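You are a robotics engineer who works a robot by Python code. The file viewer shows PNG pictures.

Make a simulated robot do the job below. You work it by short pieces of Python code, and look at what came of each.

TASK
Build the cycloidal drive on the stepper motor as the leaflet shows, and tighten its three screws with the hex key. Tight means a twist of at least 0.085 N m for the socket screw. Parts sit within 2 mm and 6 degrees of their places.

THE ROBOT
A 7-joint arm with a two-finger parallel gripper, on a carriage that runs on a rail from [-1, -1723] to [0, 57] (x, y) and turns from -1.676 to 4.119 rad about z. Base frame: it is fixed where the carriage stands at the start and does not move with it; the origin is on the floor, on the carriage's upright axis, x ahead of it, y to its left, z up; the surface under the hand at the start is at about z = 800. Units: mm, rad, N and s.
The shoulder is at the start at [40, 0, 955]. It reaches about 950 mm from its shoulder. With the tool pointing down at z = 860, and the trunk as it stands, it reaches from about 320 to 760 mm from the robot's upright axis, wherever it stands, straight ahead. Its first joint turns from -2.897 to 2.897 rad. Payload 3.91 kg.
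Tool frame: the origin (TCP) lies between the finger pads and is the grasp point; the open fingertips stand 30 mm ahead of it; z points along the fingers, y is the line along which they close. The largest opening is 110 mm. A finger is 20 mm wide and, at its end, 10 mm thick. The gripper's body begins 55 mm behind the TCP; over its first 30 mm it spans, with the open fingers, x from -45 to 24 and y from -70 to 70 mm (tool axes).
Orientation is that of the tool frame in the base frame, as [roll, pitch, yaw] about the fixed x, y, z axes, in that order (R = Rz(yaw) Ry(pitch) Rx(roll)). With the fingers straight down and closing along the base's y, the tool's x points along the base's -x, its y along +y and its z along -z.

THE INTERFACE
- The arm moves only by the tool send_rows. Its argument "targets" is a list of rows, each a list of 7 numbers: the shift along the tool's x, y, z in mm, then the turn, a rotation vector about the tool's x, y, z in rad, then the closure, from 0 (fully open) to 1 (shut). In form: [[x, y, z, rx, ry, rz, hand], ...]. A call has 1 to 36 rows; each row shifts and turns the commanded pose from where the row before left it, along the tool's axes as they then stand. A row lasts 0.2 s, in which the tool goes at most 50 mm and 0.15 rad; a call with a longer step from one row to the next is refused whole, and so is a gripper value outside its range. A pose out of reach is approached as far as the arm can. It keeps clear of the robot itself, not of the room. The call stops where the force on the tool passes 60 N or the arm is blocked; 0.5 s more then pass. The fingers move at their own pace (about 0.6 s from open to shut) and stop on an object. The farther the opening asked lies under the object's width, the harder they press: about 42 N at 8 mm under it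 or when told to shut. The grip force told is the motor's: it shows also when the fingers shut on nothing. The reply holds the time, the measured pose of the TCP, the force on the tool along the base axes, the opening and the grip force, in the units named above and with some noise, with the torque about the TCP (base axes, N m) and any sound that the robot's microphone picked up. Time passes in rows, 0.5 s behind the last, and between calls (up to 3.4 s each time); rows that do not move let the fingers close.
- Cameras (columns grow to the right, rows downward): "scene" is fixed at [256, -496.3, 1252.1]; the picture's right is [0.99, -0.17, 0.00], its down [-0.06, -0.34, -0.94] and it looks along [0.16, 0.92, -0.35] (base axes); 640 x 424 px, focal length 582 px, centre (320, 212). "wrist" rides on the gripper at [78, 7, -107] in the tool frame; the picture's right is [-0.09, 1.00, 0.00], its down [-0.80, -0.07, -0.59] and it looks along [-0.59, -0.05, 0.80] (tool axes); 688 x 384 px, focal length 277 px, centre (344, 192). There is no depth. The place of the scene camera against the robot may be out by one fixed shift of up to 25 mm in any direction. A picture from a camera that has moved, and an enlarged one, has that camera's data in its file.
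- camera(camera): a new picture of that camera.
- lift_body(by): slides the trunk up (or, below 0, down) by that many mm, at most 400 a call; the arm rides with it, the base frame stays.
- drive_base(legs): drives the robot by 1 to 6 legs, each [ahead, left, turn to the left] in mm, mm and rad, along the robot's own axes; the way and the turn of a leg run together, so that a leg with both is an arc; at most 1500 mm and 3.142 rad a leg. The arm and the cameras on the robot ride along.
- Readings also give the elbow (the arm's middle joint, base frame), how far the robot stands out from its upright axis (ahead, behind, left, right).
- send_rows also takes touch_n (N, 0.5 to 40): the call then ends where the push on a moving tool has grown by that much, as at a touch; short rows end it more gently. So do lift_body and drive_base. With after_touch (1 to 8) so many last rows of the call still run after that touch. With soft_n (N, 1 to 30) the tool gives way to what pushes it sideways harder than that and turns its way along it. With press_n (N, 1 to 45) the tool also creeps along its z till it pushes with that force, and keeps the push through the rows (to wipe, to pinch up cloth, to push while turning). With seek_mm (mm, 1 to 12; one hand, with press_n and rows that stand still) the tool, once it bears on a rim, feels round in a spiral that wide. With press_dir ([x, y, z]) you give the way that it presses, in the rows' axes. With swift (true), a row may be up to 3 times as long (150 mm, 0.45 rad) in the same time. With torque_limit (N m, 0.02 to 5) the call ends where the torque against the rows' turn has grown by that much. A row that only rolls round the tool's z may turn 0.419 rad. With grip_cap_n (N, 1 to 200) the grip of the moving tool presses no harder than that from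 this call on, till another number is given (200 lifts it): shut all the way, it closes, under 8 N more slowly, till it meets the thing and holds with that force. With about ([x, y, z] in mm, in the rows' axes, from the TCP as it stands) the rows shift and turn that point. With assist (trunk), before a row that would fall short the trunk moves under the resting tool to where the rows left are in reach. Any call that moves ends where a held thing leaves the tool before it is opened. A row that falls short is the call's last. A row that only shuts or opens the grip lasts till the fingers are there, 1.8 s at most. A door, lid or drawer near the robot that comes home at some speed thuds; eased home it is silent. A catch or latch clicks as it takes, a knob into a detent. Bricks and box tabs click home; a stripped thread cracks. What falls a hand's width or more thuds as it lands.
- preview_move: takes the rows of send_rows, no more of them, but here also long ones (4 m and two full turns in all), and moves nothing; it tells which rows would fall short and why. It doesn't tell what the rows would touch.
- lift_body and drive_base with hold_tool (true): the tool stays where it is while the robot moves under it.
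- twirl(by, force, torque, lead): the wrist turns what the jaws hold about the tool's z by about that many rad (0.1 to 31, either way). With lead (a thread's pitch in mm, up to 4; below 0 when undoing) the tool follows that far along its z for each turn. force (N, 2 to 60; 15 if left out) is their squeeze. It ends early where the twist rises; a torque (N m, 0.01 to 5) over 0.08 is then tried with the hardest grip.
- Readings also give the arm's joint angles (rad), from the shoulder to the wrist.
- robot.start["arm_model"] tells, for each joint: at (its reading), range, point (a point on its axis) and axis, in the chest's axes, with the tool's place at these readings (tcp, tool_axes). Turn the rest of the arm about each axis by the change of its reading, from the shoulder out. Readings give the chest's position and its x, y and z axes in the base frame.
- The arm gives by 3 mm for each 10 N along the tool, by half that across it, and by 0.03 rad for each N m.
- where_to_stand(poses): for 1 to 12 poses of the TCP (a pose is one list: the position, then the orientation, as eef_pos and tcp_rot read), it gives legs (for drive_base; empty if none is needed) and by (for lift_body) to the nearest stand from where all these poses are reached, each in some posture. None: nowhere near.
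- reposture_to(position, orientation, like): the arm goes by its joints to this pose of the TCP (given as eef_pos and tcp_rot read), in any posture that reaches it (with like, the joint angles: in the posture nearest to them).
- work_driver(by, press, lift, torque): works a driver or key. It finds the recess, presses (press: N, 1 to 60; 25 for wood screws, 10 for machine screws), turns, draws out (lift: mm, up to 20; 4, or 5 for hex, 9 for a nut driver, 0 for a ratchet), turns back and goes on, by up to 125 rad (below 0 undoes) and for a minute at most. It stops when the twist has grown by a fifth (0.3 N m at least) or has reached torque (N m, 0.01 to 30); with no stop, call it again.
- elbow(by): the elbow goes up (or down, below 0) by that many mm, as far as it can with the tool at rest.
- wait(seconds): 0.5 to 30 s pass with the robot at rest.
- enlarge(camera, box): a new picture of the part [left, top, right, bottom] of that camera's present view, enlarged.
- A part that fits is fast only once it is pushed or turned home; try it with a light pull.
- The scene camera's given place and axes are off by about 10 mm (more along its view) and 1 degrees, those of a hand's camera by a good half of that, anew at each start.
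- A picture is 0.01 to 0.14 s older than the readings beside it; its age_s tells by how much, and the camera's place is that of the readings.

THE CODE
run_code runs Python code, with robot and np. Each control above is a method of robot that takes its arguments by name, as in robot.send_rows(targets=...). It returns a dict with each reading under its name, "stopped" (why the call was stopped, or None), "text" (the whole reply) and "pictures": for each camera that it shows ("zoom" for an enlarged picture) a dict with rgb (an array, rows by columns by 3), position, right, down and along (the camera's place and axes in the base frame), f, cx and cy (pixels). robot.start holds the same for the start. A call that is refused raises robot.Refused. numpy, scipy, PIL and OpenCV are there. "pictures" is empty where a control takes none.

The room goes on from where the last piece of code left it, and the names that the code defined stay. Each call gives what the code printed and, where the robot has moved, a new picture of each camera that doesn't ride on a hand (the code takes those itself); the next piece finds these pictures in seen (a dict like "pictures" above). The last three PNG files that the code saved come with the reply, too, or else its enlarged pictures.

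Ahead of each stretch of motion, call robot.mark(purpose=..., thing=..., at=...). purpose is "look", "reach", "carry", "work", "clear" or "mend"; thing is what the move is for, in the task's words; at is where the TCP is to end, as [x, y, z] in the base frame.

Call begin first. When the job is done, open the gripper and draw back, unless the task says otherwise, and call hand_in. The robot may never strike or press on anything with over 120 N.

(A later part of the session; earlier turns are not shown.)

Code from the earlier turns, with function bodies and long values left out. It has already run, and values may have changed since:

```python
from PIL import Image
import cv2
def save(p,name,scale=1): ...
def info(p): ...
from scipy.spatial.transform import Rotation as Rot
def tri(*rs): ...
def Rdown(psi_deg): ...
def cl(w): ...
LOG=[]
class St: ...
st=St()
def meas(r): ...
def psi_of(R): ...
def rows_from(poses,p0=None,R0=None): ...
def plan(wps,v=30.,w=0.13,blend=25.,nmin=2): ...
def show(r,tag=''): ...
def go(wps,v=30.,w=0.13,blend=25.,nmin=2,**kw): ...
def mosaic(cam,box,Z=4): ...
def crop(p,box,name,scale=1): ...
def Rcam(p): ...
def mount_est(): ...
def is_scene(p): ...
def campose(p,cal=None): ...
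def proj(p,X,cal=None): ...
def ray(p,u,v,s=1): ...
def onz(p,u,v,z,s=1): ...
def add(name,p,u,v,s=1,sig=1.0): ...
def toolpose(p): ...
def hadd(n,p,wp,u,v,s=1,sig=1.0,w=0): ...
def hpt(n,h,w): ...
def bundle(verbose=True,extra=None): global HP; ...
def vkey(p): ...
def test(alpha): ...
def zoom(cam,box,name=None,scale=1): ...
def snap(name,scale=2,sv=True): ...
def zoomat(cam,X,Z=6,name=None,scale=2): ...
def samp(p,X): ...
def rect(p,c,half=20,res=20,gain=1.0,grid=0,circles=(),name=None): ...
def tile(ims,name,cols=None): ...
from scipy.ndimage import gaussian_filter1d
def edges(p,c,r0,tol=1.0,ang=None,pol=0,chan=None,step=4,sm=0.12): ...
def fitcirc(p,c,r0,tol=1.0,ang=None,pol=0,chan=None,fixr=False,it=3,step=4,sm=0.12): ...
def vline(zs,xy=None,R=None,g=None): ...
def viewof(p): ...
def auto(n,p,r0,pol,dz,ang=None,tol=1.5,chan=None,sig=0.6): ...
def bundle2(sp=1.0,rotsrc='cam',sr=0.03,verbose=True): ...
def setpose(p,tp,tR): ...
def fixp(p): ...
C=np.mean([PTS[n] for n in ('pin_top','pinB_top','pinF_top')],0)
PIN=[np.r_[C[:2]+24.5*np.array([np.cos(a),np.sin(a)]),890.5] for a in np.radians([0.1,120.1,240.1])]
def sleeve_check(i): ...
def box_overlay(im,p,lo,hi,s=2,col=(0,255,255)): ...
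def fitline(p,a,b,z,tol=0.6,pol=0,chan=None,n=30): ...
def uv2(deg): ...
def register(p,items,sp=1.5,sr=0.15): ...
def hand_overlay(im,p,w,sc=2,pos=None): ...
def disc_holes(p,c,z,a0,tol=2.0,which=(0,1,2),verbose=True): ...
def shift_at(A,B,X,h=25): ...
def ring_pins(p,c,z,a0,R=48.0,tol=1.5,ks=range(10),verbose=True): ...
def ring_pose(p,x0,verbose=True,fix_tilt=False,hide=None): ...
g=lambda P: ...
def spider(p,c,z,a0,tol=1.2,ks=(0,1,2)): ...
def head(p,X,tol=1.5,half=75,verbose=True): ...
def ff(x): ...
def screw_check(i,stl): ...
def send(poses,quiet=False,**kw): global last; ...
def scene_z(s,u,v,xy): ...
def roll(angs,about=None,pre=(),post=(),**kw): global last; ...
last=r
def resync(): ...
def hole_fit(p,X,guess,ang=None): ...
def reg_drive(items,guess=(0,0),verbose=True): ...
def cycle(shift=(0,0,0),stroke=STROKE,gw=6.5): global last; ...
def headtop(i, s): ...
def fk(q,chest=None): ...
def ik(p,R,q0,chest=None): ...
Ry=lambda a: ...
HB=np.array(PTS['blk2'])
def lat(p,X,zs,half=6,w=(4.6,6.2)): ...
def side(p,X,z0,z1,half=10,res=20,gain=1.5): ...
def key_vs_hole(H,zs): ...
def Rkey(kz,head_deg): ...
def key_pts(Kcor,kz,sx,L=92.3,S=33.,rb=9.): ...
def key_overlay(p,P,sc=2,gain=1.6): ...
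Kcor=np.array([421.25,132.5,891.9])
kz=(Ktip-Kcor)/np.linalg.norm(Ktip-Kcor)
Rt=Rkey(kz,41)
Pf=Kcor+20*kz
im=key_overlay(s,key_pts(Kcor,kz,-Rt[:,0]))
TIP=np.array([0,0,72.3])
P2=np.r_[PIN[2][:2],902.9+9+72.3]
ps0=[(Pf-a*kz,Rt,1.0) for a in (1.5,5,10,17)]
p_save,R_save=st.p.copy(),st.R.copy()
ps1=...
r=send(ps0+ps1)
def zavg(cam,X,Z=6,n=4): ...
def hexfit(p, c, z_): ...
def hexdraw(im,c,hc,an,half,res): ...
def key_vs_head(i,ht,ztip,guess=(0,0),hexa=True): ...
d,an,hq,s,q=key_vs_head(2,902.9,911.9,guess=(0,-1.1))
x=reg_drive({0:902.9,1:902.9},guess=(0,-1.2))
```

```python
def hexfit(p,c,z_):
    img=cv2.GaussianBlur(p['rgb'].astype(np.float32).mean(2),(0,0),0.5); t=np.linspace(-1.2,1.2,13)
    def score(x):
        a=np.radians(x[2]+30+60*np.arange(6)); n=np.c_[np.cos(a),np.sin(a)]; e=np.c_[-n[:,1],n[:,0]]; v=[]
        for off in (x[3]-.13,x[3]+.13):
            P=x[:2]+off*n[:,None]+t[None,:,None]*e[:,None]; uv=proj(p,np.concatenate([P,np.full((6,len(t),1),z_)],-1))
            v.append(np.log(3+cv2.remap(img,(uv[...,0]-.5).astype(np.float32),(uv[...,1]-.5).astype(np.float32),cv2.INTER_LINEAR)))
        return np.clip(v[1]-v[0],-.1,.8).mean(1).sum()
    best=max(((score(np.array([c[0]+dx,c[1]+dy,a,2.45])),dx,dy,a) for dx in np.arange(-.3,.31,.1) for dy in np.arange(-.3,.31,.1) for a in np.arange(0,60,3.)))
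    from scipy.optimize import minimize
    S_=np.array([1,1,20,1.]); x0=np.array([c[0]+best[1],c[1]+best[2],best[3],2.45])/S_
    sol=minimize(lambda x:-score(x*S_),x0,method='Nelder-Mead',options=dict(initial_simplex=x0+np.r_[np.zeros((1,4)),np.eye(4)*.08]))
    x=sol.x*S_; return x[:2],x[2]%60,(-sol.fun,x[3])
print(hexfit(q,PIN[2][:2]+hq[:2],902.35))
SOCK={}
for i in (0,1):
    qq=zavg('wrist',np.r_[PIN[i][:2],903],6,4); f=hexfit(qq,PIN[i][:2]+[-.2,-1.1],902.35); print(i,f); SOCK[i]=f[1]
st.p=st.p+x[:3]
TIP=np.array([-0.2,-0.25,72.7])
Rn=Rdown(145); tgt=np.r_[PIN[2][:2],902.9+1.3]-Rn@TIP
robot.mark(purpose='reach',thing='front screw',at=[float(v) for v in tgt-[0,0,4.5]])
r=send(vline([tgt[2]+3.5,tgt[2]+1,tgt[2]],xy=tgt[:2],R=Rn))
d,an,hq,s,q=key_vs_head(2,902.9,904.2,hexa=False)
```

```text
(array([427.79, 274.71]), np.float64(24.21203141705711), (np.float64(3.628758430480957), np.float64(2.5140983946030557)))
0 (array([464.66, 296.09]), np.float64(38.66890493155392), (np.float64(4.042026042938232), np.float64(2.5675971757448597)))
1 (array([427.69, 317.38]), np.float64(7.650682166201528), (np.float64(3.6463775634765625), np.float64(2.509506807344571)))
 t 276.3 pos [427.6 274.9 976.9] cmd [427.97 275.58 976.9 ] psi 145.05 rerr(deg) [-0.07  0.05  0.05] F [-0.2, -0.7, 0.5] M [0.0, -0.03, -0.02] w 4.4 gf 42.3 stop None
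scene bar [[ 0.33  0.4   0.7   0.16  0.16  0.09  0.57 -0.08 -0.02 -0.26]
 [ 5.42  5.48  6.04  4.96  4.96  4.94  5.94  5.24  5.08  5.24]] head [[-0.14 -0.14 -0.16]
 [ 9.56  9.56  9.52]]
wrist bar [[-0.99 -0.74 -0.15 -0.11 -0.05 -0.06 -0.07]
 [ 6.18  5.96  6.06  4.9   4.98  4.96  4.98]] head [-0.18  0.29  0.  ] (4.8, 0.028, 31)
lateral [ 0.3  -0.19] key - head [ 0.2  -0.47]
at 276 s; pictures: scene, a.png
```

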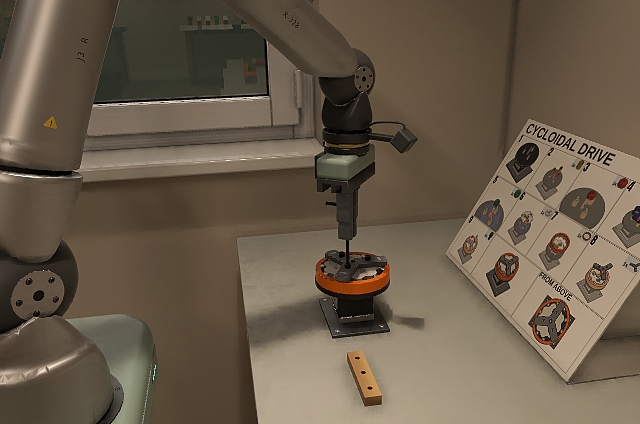

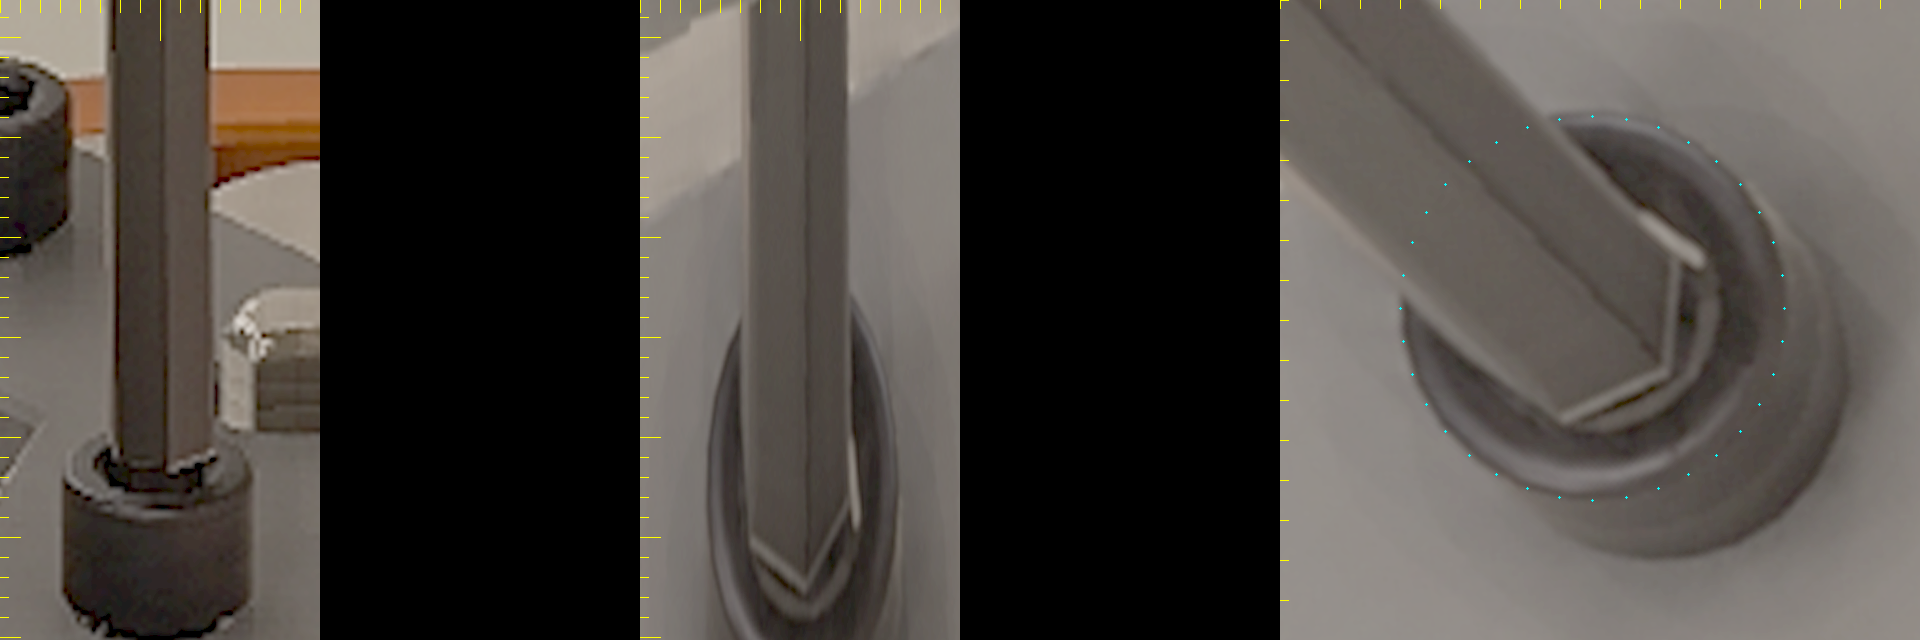

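```python
z0=st.p[2]
r=send(vline([z0-a for a in (0.4,1.0,1.7,2.4,3.1,3.8,4.5,5.2,5.9,6.6,7.3)],xy=st.p[:2]-[0.17,-0.33]),touch_n=5)
print(z0-st.p[2], r['text'][-200:])
d,an,hq,s,q=key_vs_head(2,902.9,904.2,hexa=False)
s=zoomat('scene',[*C[:2],915],6,'b.png')
```

```text
t 279.2 pos [427.1 275.6 971.1] cmd [427.8  275.91 971.1 ] psi 145.05 rerr(deg) [-0.03  0.02  0.05] F [0.4, 0.3, -0.4] M [0.0, -0.03, 0.01] w 4.4 gf 42.5 stop stopped in row 11: the force on the tool changed by as much as was asked; the commanded pose now lies on the row's line, as far along as the tool got
5.7999999999999545 0, 0.0, 1.0]]
stops so far: 1, the hardest at 67 N
stopped in row 11: the force on the tool changed by as much as was asked; the commanded pose now lies on the row's line, as far along as the tool got
scene bar [[ 0.24  0.24  0.59 -0.09 -0.1  -0.13  0.49 -0.34 -0.28 -0.51]
 [ 5.6   5.64  6.18  4.94  4.92  4.9   6.1   5.24  5.08  5.26]] head [[-0.14 -0.15 -0.17]
 [ 9.56  9.54  9.5 ]]
wrist bar [[-0.91 -0.58  0.06  0.02  0.05  0.03 -0.17]
 [ 6.18  5.76  5.04  4.96  4.94  4.9   5.3 ]] head [-0.02 -0.12  0.  ] (4.8, 0.019, 34)
lateral [0.06 0.12] key - head [0.08 0.1 ]
at 279 s; pictures: scene, a.png, b.png
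```

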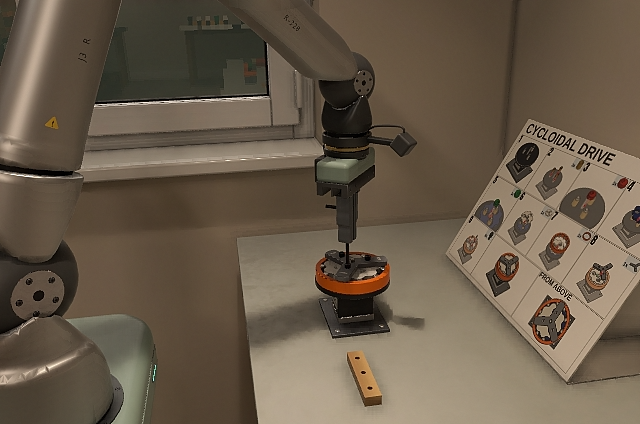

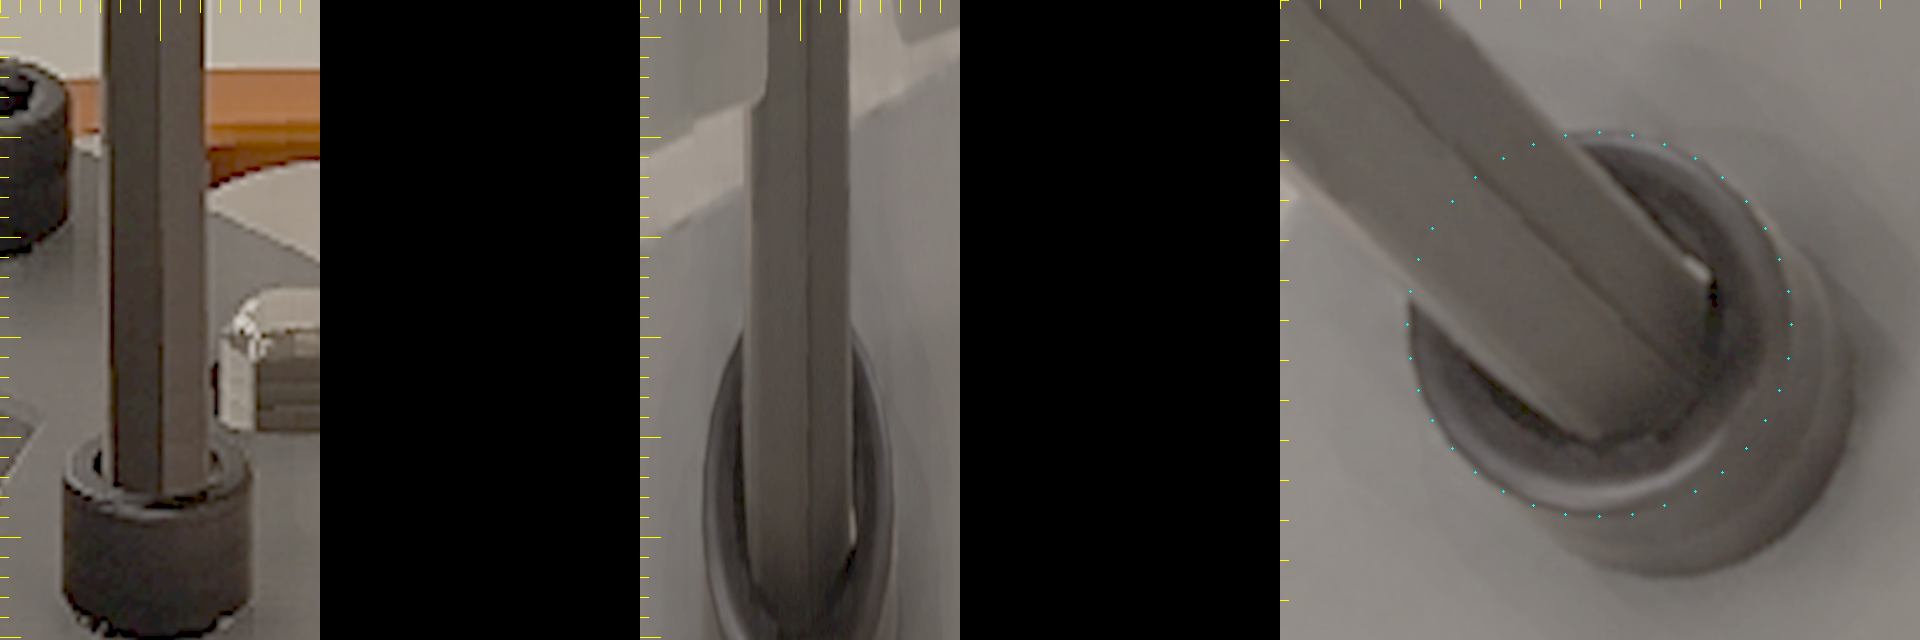

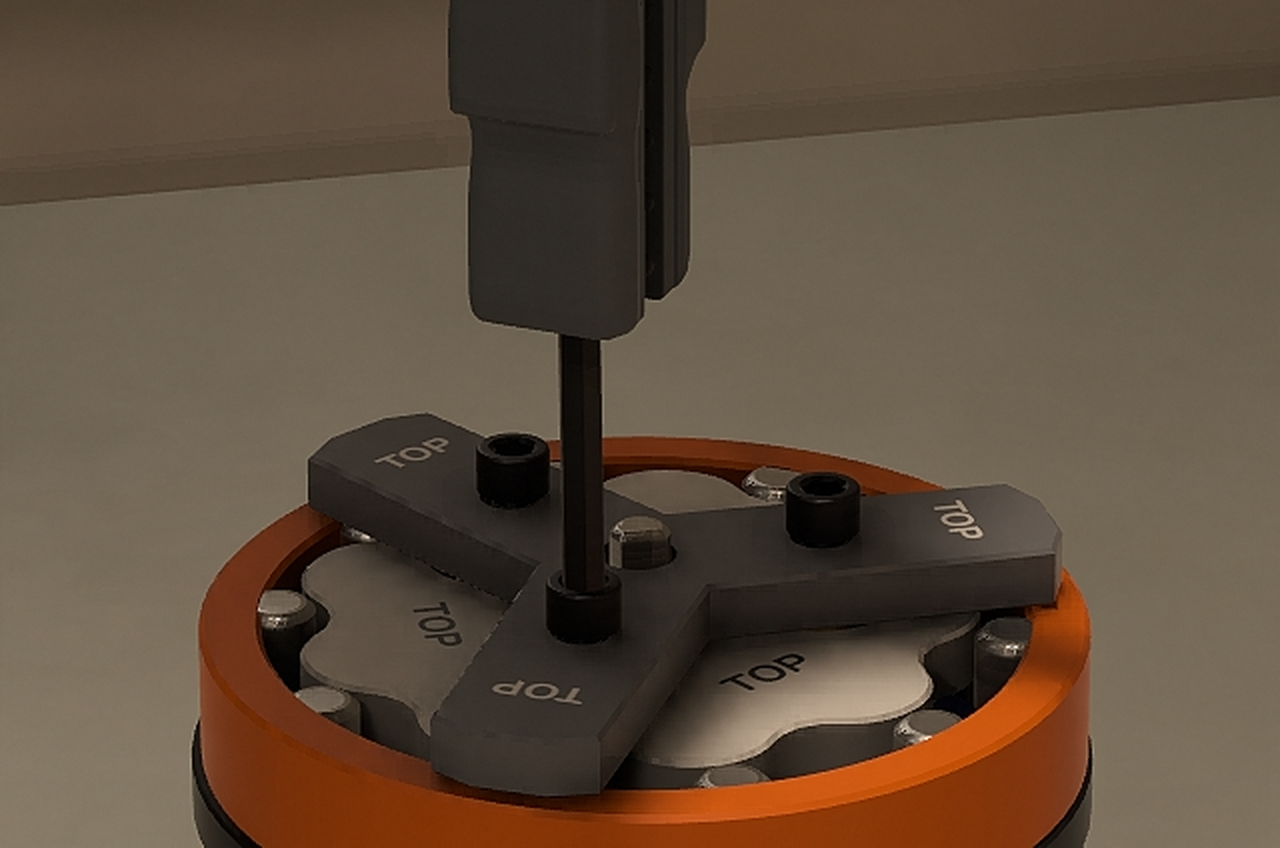

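```python
def spin(total,vmax=0.35):
    n=int(np.ceil(abs(total)/vmax+1.2)); w=np.minimum(1,np.minimum(np.arange(n)+0.9,n-np.arange(n)-0.3)/2.0); w=w/w.sum()*total
    assert np.abs(w).max()<0.418,w
    return [float(a) for a in w]
robot.mark(purpose='work',thing='front screw',at=[float(v) for v in st.p])
s0_=zavg('scene',[*C[:2],905],6,2)
r=roll(spin(np.radians(240)),pre=[[0,0,0.9,0,0,0,1.0]],torque_limit=0.15)
print(r['text'])
s=zavg('scene',[*C[:2],905],6,2); q=zavg('wrist',[*PIN[2][:2],910],6,2)
H=np.r_[PIN[2][:2],902.9]
tile([side(s0_,H,890,915,half=10,res=30,gain=2.2),side(s,H,890,915,half=10,res=30,gain=2.2)],'a.png')
save(q,'w.png',2)
```

```text
t 282.5 pos [427.7 274.2 971.9] cmd [427.8  275.91 970.2 ] psi -95.09 rerr(deg) [-0.08 -0.2  -0.09] F [0.1, -0.6, 3.4] M [-0.04, 0.0, -0.04] w 4.4 gf 41.6 stop None
time: 282.5
eef_pos: [427.7, 274.2, 971.9]
tcp_rot: [3.138, 0.001, 1.482]
ft_force: [0.1, -0.6, 3.4]
moment: [-0.04, 0.0, -0.04]
width: 4.4
grasp_force: 41.6
joint angles: [-1.332, 0.468, -1.016, 1.981, 0.487, 0.96, 1.733]
elbow: [114.6, 235.2, 1359.2]
joints allow a turn about the tool's z of: [1.745, -5.236]
trunk travel left (down, up): [-471.0, 119.0]
robot x, y, heading: [2.1, 57.4, 0.002]
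stands out: [486.0, 209.0, 320.0, 1991.0]
chest position: [-0.2, 58.4, 1025.3]
chest axes: [[1.0, 0.0, 0.0001], [0.0, 1.0, 0.0], [-0.0001, 0.0, 1.0]]
stops so far: 1, the hardest at 67 N
at 282 s; pictures: scene, a.png, w.png
```

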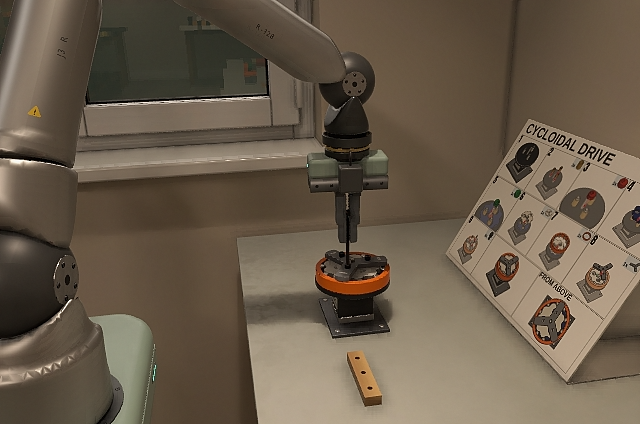

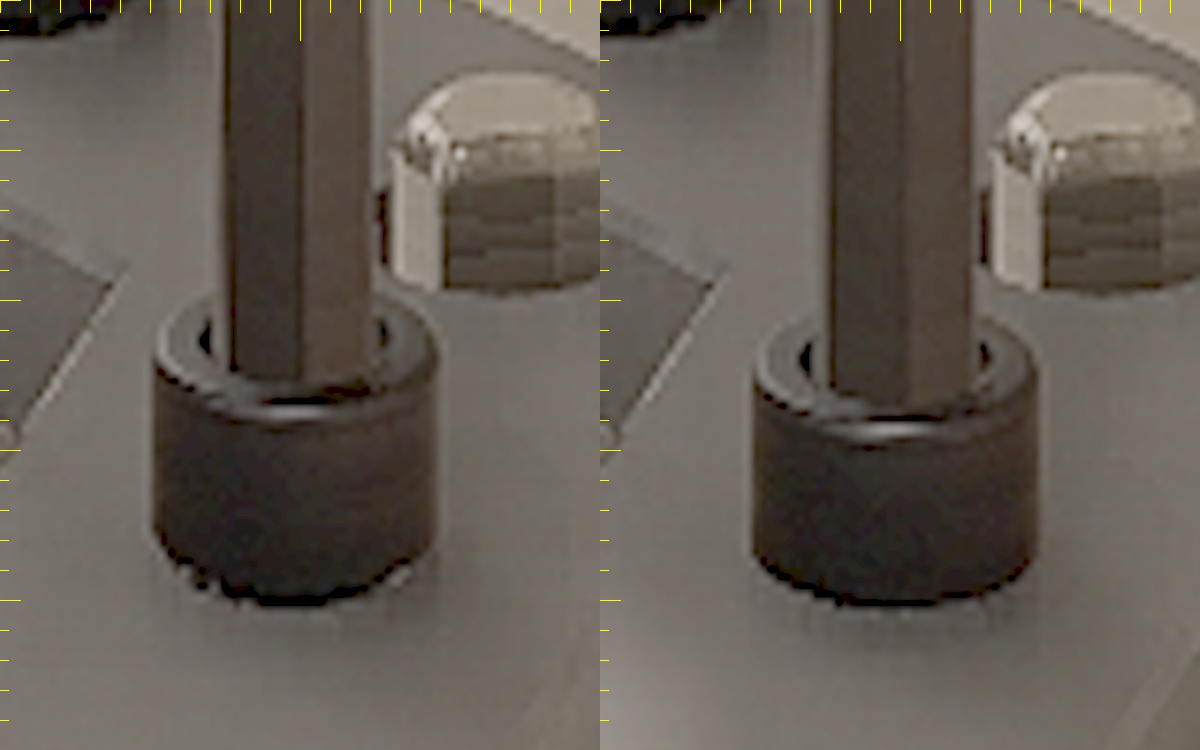

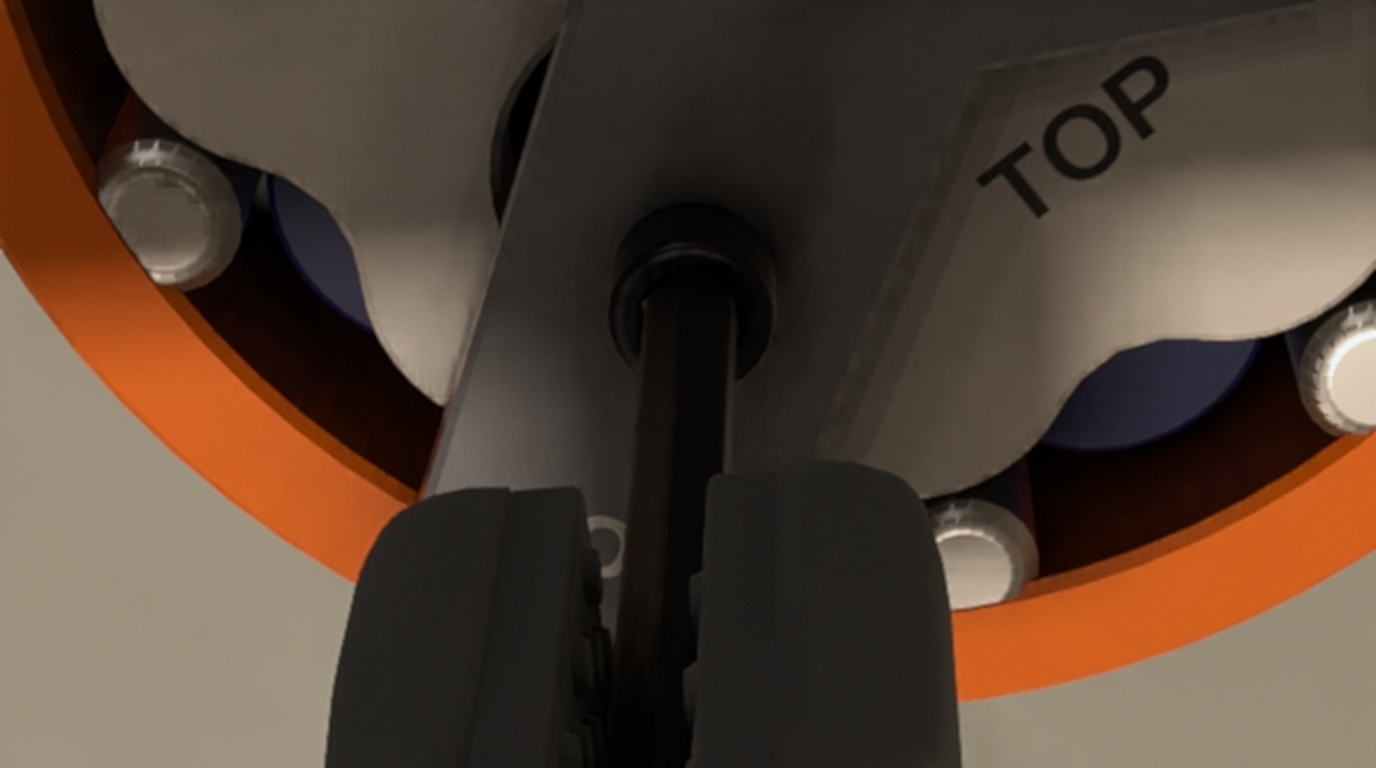

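```python
def back(deg,lift):
    return roll(spin(-np.radians(deg),0.39),pre=[[0,0,-lift*0.45,0,0,0,1.0],[0,0,-lift*0.55,0,0,0,1.0],[0,0,0,0,0,0,1.0]])
r=back(242,6.0)
z0=st.p[2]
r=send(vline([z0-a for a in (0.6,1.5,2.6,3.8,4.9,5.7,6.4,7.1,7.8)]),touch_n=5)
print(z0-st.p[2],r['joint angles'])
d,an,hq,s,q=key_vs_head(2,902.2,903.5,hexa=False)
```

```text
t 286.0 pos [427.7 275.2 976.1] cmd [427.8  275.91 976.2 ] psi 147.17 rerr(deg) [0.17 0.09 0.17] F [-0.6, 0.4, -0.1] M [-0.01, -0.01, 0.0] w 4.4 gf 42.1 stop None
 t 288.5 pos [427.1 276.  971.7] cmd [427.8  275.91 971.7 ] psi 147.00 rerr(deg) [-0.01  0.15 -0.  ] F [0.9, 0.2, 0.7] M [-0.02, -0.03, 0.03] w 4.4 gf 41.3 stop stopped in row 9: the force on the tool changed by as much as was asked; the commanded pose now lies on the row's line, as far along as the tool got
4.5 [-0.661, 0.293, -0.175, 1.979, 0.066, 0.876, -2.114]
scene bar [[ 0.3   0.19  2.13 -0.07 -0.08 -0.13 -0.13 -0.36 -0.26 -0.44]
 [ 5.48  5.74  4.58  5.02  5.    4.9   4.82  5.28  5.12  5.44]] head [[-0.14 -0.15 -0.14]
 [ 9.6   9.58  9.6 ]]
wrist bar [[ 0.71 -0.87 -0.52  0.03  0.05  0.02  0.03]
 [ 6.18  6.18  5.64  4.94  4.94  4.88  4.9 ]] head [-0.44  0.2   0.  ] (4.8, 0.031, 32)
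lateral [0.04 0.18] key - head [0.08 0.17]
at 288 s; pictures: scene, a.png
```

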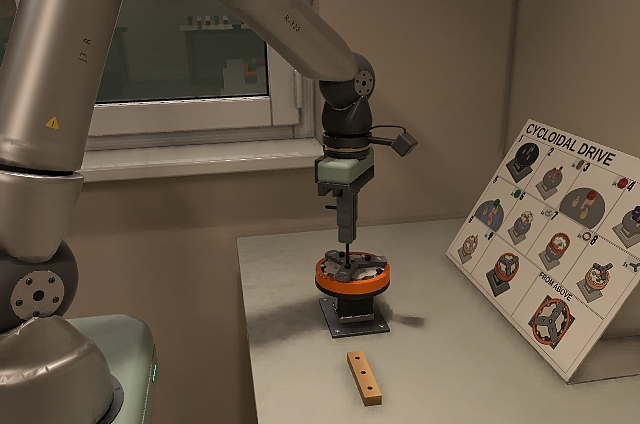

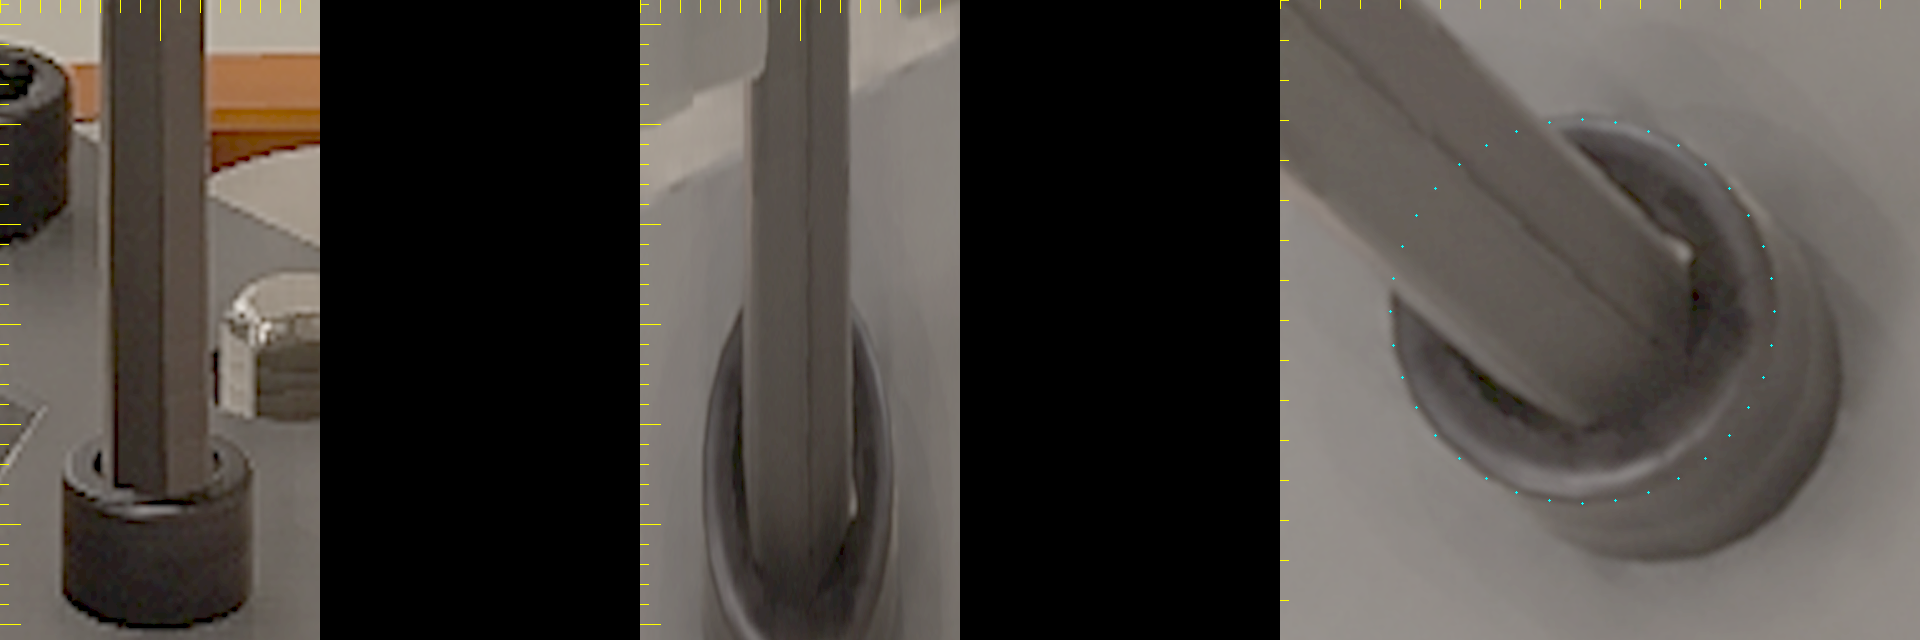

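```python
st.p[2]=970.5
def tighten(angs,lim=0.12,press=0.8):
    global last
    rows=([[0,0,press,0,0,0,1.0]] if press else [])+[[0,0,0,0,0,float(a),1.0] for a in angs]
    ps0_=psi_of(st.R); r=robot.send_rows(targets=rows,torque_limit=lim); last=r; LOG.append(r)
    st.p=st.p+st.R@[0,0,press]
    pm,Rm=meas(r); ps1_=psi_of(Rm)
    st.R=Rdown(ps1_) if r['stopped'] else st.R@Rot.from_rotvec([0,0,sum(angs)]).as_matrix()
    print('turned deg',(ps0_-ps1_)%360); show(r); print(r['text'].split('\n')[-3:],r['joint angles']); return r
r=tighten([0.15,0.3,0.33,0.33,0.33,0.33,0.33,0.3,0.25,0.2,0.15]+[0.11]*24)
s=zavg('scene',[*C[:2],905],6,2)
tile([side(s0_,H,890,915,half=10,res=30,gain=2.2),side(s,H,890,915,half=10,res=30,gain=2.2)],'a.png')
```

```text
turned deg 120.49539331554756
 t 290.7 pos [427.2 275.7 971.5] cmd [427.8  275.91 969.7 ] psi 26.50 rerr(deg) [-0.   -0.07 -0.  ] F [0.1, -1.0, 1.3] M [-0.02, 0.0, 0.02] w 4.4 gf 42.2 stop stopped in row 10: the torque grew by the amount asked; the commanded pose is now the measured one
['chest axes: [[1.0, 0.0, 0.0001], [0.0, 1.0, -0.0001], [-0.0001, 0.0001, 1.0]]', 'stops so far: 1, the hardest at 67 N', 'stopped in row 10: the torque grew by the amount asked; the commanded pose is now the measured one'] [-0.977, 0.33, -0.55, 1.983, 0.22, 0.885, -0.15]
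at 291 s; pictures: scene, a.png
```

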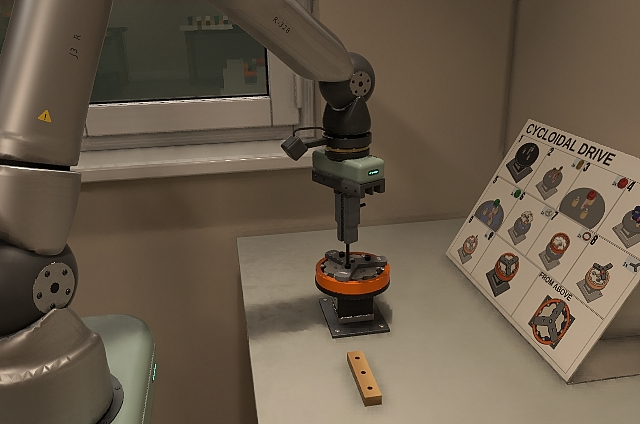

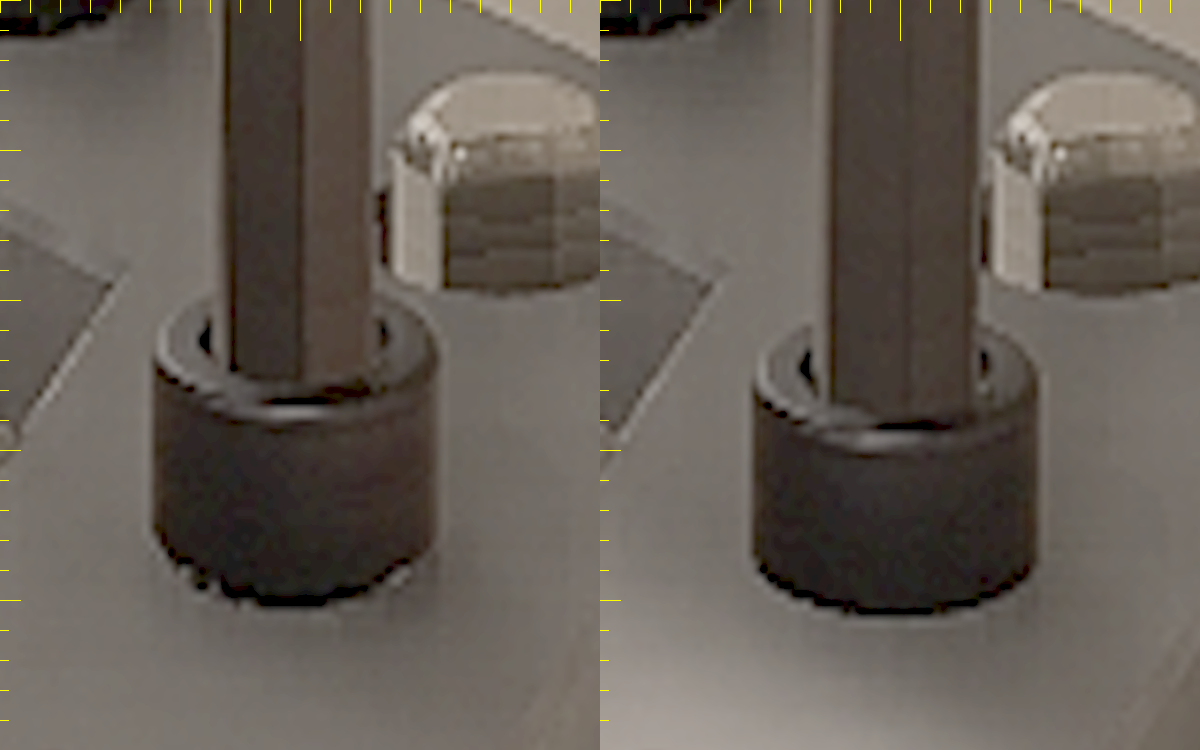

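```python
st.p[2]=970.2
def feel(angs,still=3,lim=0.2):
    global last
    rows=[[0,0,0,0,0,float(a),1.0] for a in angs]+[[0,0,0,0,0,0,1.0]]*still
    ps0_=psi_of(meas(last)[1]); r=robot.send_rows(targets=rows,torque_limit=lim); last=r; LOG.append(r)
    ps1_=psi_of(meas(r)[1]); st.R=Rdown(ps1_) if r['stopped'] else st.R@Rot.from_rotvec([0,0,sum(angs)]).as_matrix()
    print('turned',round((ps0_-ps1_+180)%360-180,2)); show(r); return r
r=feel([0.03,0.03,0.03]); print(r['text'])
```

```text
turned 5.21
 t 292.0 pos [427.2 275.9 971.4] cmd [427.8  275.91 970.2 ] psi 21.29 rerr(deg) [-0.04 -0.14 -0.06] F [0.4, -0.7, 0.1] M [-0.01, 0.03, -0.02] w 4.4 gf 41.5 stop None
time: 292.0
eef_pos: [427.2, 275.9, 971.4]
tcp_rot: [-3.14, 0.002, -2.77]
ft_force: [0.4, -0.7, 0.1]
mean force: [0.31, -0.15, 0.15]
moment: [-0.01, 0.03, -0.02]
width: 4.4
grasp_force: 41.5
joint angles: [-0.991, 0.333, -0.565, 1.983, 0.227, 0.887, -0.065]
elbow: [141.8, 175.8, 1374.8]
joints allow a turn about the tool's z of: [3.84, -3.142]
trunk travel left (down, up): [-471.0, 119.0]
robot x, y, heading: [2.1, 57.4, 0.002]
stands out: [482.0, 209.0, 278.0, 1991.0]
chest position: [0.3, 57.6, 1027.9]
chest axes: [[1.0, 0.0, 0.0], [0.0, 1.0, 0.0], [0.0, 0.0, 1.0]]
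stops so far: 1, the hardest at 67 N
at 292 s; pictures: scene
```

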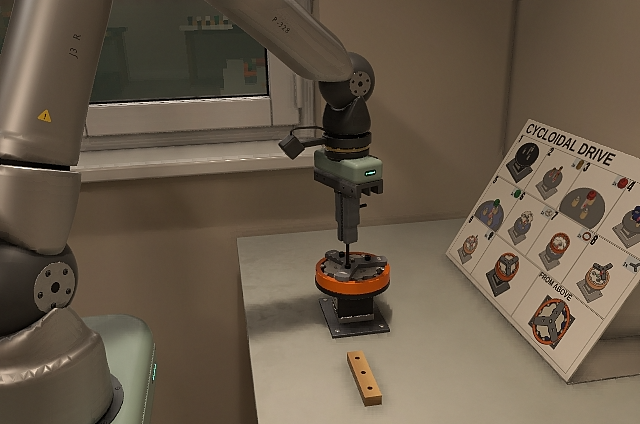

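```python
r=tighten([0.04]+[0.06]*30,lim=0.12,press=0.6)
s=zavg('scene',[*C[:2],905],6,2)
tile([side(s0_,H,890,915,half=10,res=30,gain=2.2),side(s,H,890,915,half=10,res=30,gain=2.2)],'a.png')
print([k for k in r.keys()])
```

```text
turned deg 7.90681757280538
 t 293.4 pos [427.1 275.7 971.5] cmd [427.8  275.91 969.6 ] psi 13.44 rerr(deg) [-0.06 -0.13 -0.  ] F [-0.2, 0.1, 0.7] M [0.02, 0.0, -0.01] w 4.4 gf 41.7 stop stopped in row 5: the torque grew by the amount asked; the commanded pose is now the measured one
['chest axes: [[1.0, 0.0, 0.0], [0.0, 1.0, 0.0], [0.0, 0.0, 1.0]]', 'stops so far: 1, the hardest at 67 N', 'stopped in row 5: the torque grew by the amount asked; the commanded pose is now the measured one'] [-1.007, 0.337, -0.585, 1.983, 0.236, 0.887, 0.066]
['stopped', 'text', 'time', 'eef_pos', 'tcp_rot', 'ft_force', 'moment', 'width', 'grasp_force', 'joint angles', 'elbow', "joints allow a turn about the tool's z of", 'trunk travel left (down, up)', 'robot x, y, heading', 'stands out', 'chest position', 'chest axes', 'stops so far', 'stopped in row 5', 'pictures']
at 293 s; pictures: scene, a.png
```

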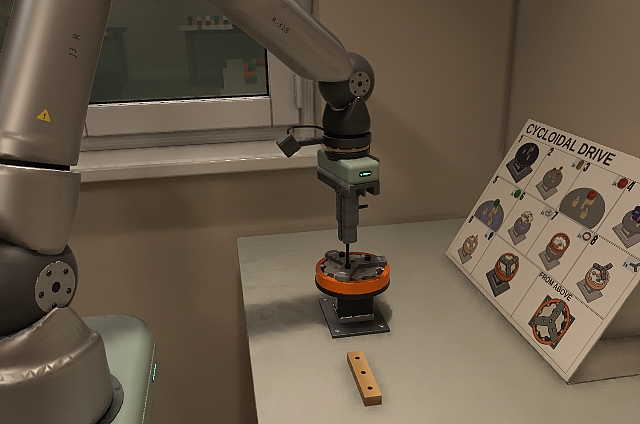

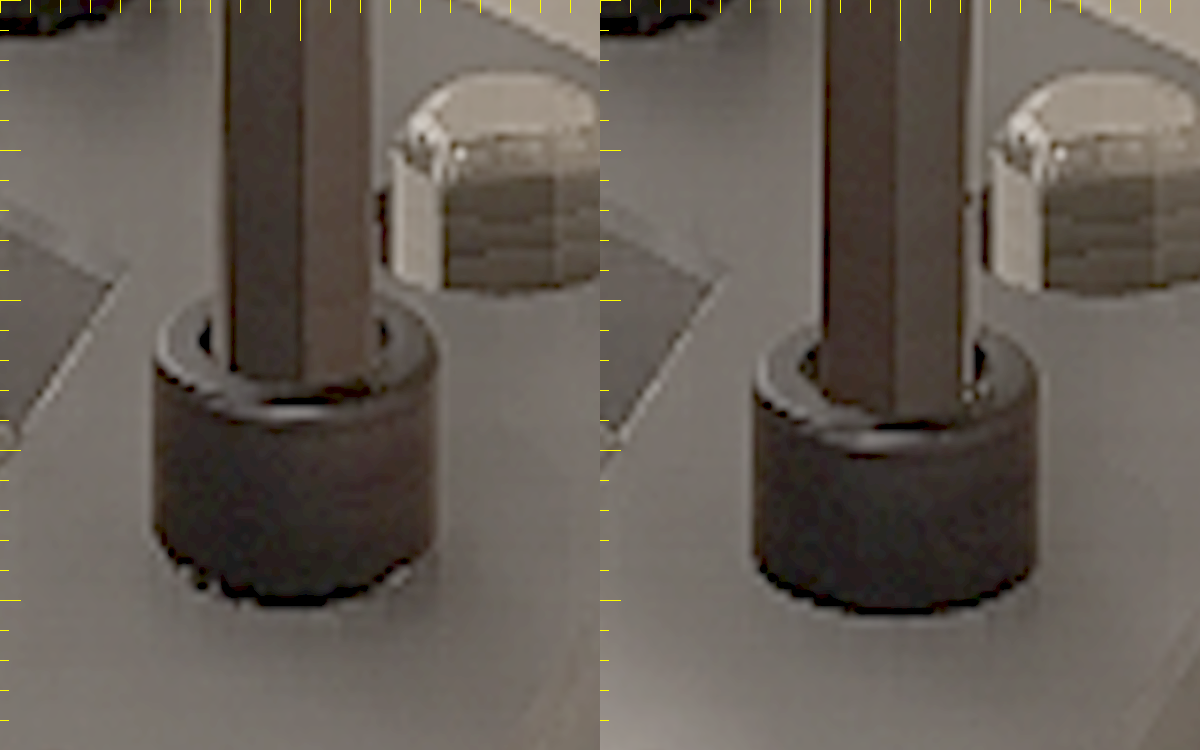

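```python
st.p[2]=970.2
def mz(n=8):
    v=[]
    for _ in range(n):
        c=robot.camera(camera='wrist')
        if 'moment' not in c: return None
        v.append(c['moment'])
    return np.mean(v,0),np.std(v,0)
print(mz())
r=feel([0.025,0.025],still=2,lim=0.25); print(mz())
```

```text
None
turned 2.46
 t 294.7 pos [427.  275.7 971.5] cmd [427.8  275.91 970.2 ] psi 10.98 rerr(deg) [-0.27 -0.29  0.4 ] F [-0.7, 0.2, 0.7] M [-0.06, -0.06, 0.2] w 4.5 gf 41.9 stop None
None
at 295 s; pictures: scene
```

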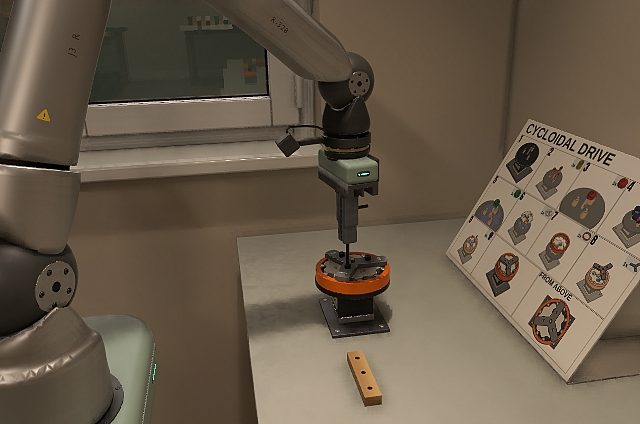

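```python
TORQ={2:0.20}
s=zavg('scene',[*C[:2],905],6,6)
def bottom_edge(s,i):
    H=np.r_[PIN[i][:2],900]; o,_=campose(s); d=H[:2]-o[:2]; d/=np.linalg.norm(d); n=np.array([d[1],-d[0]])
    _,h=lat(s,H,[898.5,899.2,900],half=8,w=(9,10.4)); c=H[:2]+n*np.median(h[:,0]); out=[]
    for a in np.radians([-60,-52,-45,-38,-30,30,38,45,52,60]):
        xy=c+4.6*(-d*np.cos(a)+n*np.sin(a)); zs=np.arange(899.5,894,-0.02)
        uv=proj(s,np.c_[np.tile(xy,(len(zs),1)),zs]); v=cv2.remap(s['rgb'].astype(np.float32).mean(2),(uv[None,:,0]-.5).astype(np.float32),(uv[None,:,1]-.5).astype(np.float32),cv2.INTER_CUBIC)[0]
        out.append(zs[gaussian_filter1d(v,6,order=1).argmax()])
    return np.round(out,2),round(float(np.mean(out)),2)
for i in range(3): print(i,bottom_edge(s,i))
print('2 before',bottom_edge(s0_,2))
tile([side(s,np.r_[PIN[i][:2],900],891,908,half=8,res=30,gain=2.2) for i in range(3)]+[side(s0_,np.r_[PIN[2][:2],900],891,908,half=8,res=30,gain=2.2)],'a.png',cols=4)
```

```text
0 (array([896.96, 896.88, 896.78, 896.98, 896.84, 896.92, 897.02, 897.16, 897.22, 897.5 ]), 897.03)
1 (array([897.1 , 896.84, 896.9 , 896.86, 896.92, 897.  , 897.12, 897.36, 897.58, 897.66]), 897.13)
2 (array([896.4 , 896.58, 896.52, 896.66, 896.58, 896.56, 896.44, 896.52, 896.52, 896.4 ]), 896.52)
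2 before (array([897.02, 897.44, 896.8 , 897.  , 896.9 , 896.92, 897.2 , 897.38, 897.44, 897.36]), 897.15)
at 295 s; pictures: a.png
```

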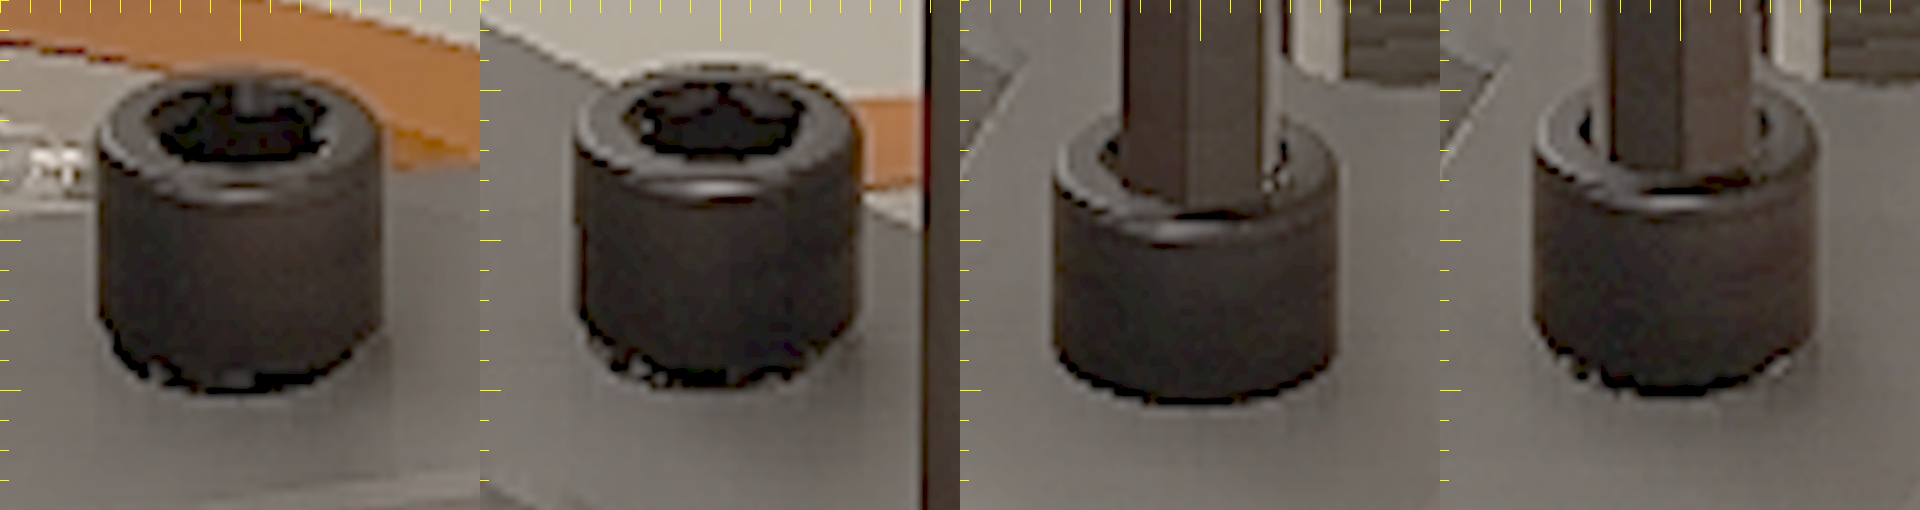

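```python
def to_screw(i,psi,ht=902.9,unload=0.03,name=''):
    R1=st.R@Rot.from_rotvec([0,0,-unload]).as_matrix(); p0=st.p.copy()
    ps0=[(p0,R1,1.0),(p0+[0,0,2],R1,1.0),(p0+[0,0,6],R1,1.0)]
    Rn=Rdown(psi); tgt=np.r_[PIN[i][:2],ht+1.4]-Rn@TIP; a0=psi_of(R1); 
    if a0>psi: a0-=360
    robot.mark(purpose='carry',thing='hex key to the '+name,at=[float(v) for v in tgt])
    sv=(st.p,st.R); st.p,st.R=ps0[-1][0],R1; zt=tgt[2]+5
    wps=[(np.r_[p0[:2]+.1*(tgt[:2]-p0[:2]),zt-1],Rdown(a0+.15*(psi-a0)),1.0),(np.r_[p0[:2]+.5*(tgt[:2]-p0[:2]),zt+1],Rdown(a0+.5*(psi-a0)),1.0),(np.r_[p0[:2]+.93*(tgt[:2]-p0[:2]),zt-1],Rdown(a0+.88*(psi-a0)),1.0),(tgt,Rn,1.0)]
    ps1=plan(wps,v=12,w=0.145,blend=4); st.p,st.R=sv
    return send(ps0+ps1)
r=to_screw(1,127.7,name='rear screw'); print(r['joint angles'])
d,an,hq,s,q=key_vs_head(1,902.9,904.3,hexa=False)
```

```text
t 298.8 pos [428.3 317.  978.2] cmd [427.8  318.02 977.  ] psi 127.98 rerr(deg) [-0.19 -0.03  0.28] F [-1.0, -0.2, 1.0] M [0.01, 0.0, 0.01] w 4.4 gf 42.5 stop None
[-0.737, 0.335, -0.176, 1.899, 0.07, 0.915, -1.705]
scene bar [[0.38 0.34 0.33 0.34 0.14 0.14 0.18 0.28 0.25 0.25]
 [5.36 5.4  5.46 5.44 5.08 5.08 5.12 5.24 5.42 5.46]] head [[-0.07 -0.1  -0.11]
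 [ 9.7   9.68  9.66]]
wrist bar [[ 4.61  4.63 -0.89 -0.37 -0.36 -0.36 -0.36]
 [ 4.58  4.58  5.78  4.78  4.76  4.76  4.8 ]] head [-0.6   0.44  0.  ] (4.8, 0.026, 38)
lateral [ 0.37 -0.03] key - head [ 0.26 -0.55]
at 299 s; pictures: scene, a.png
```

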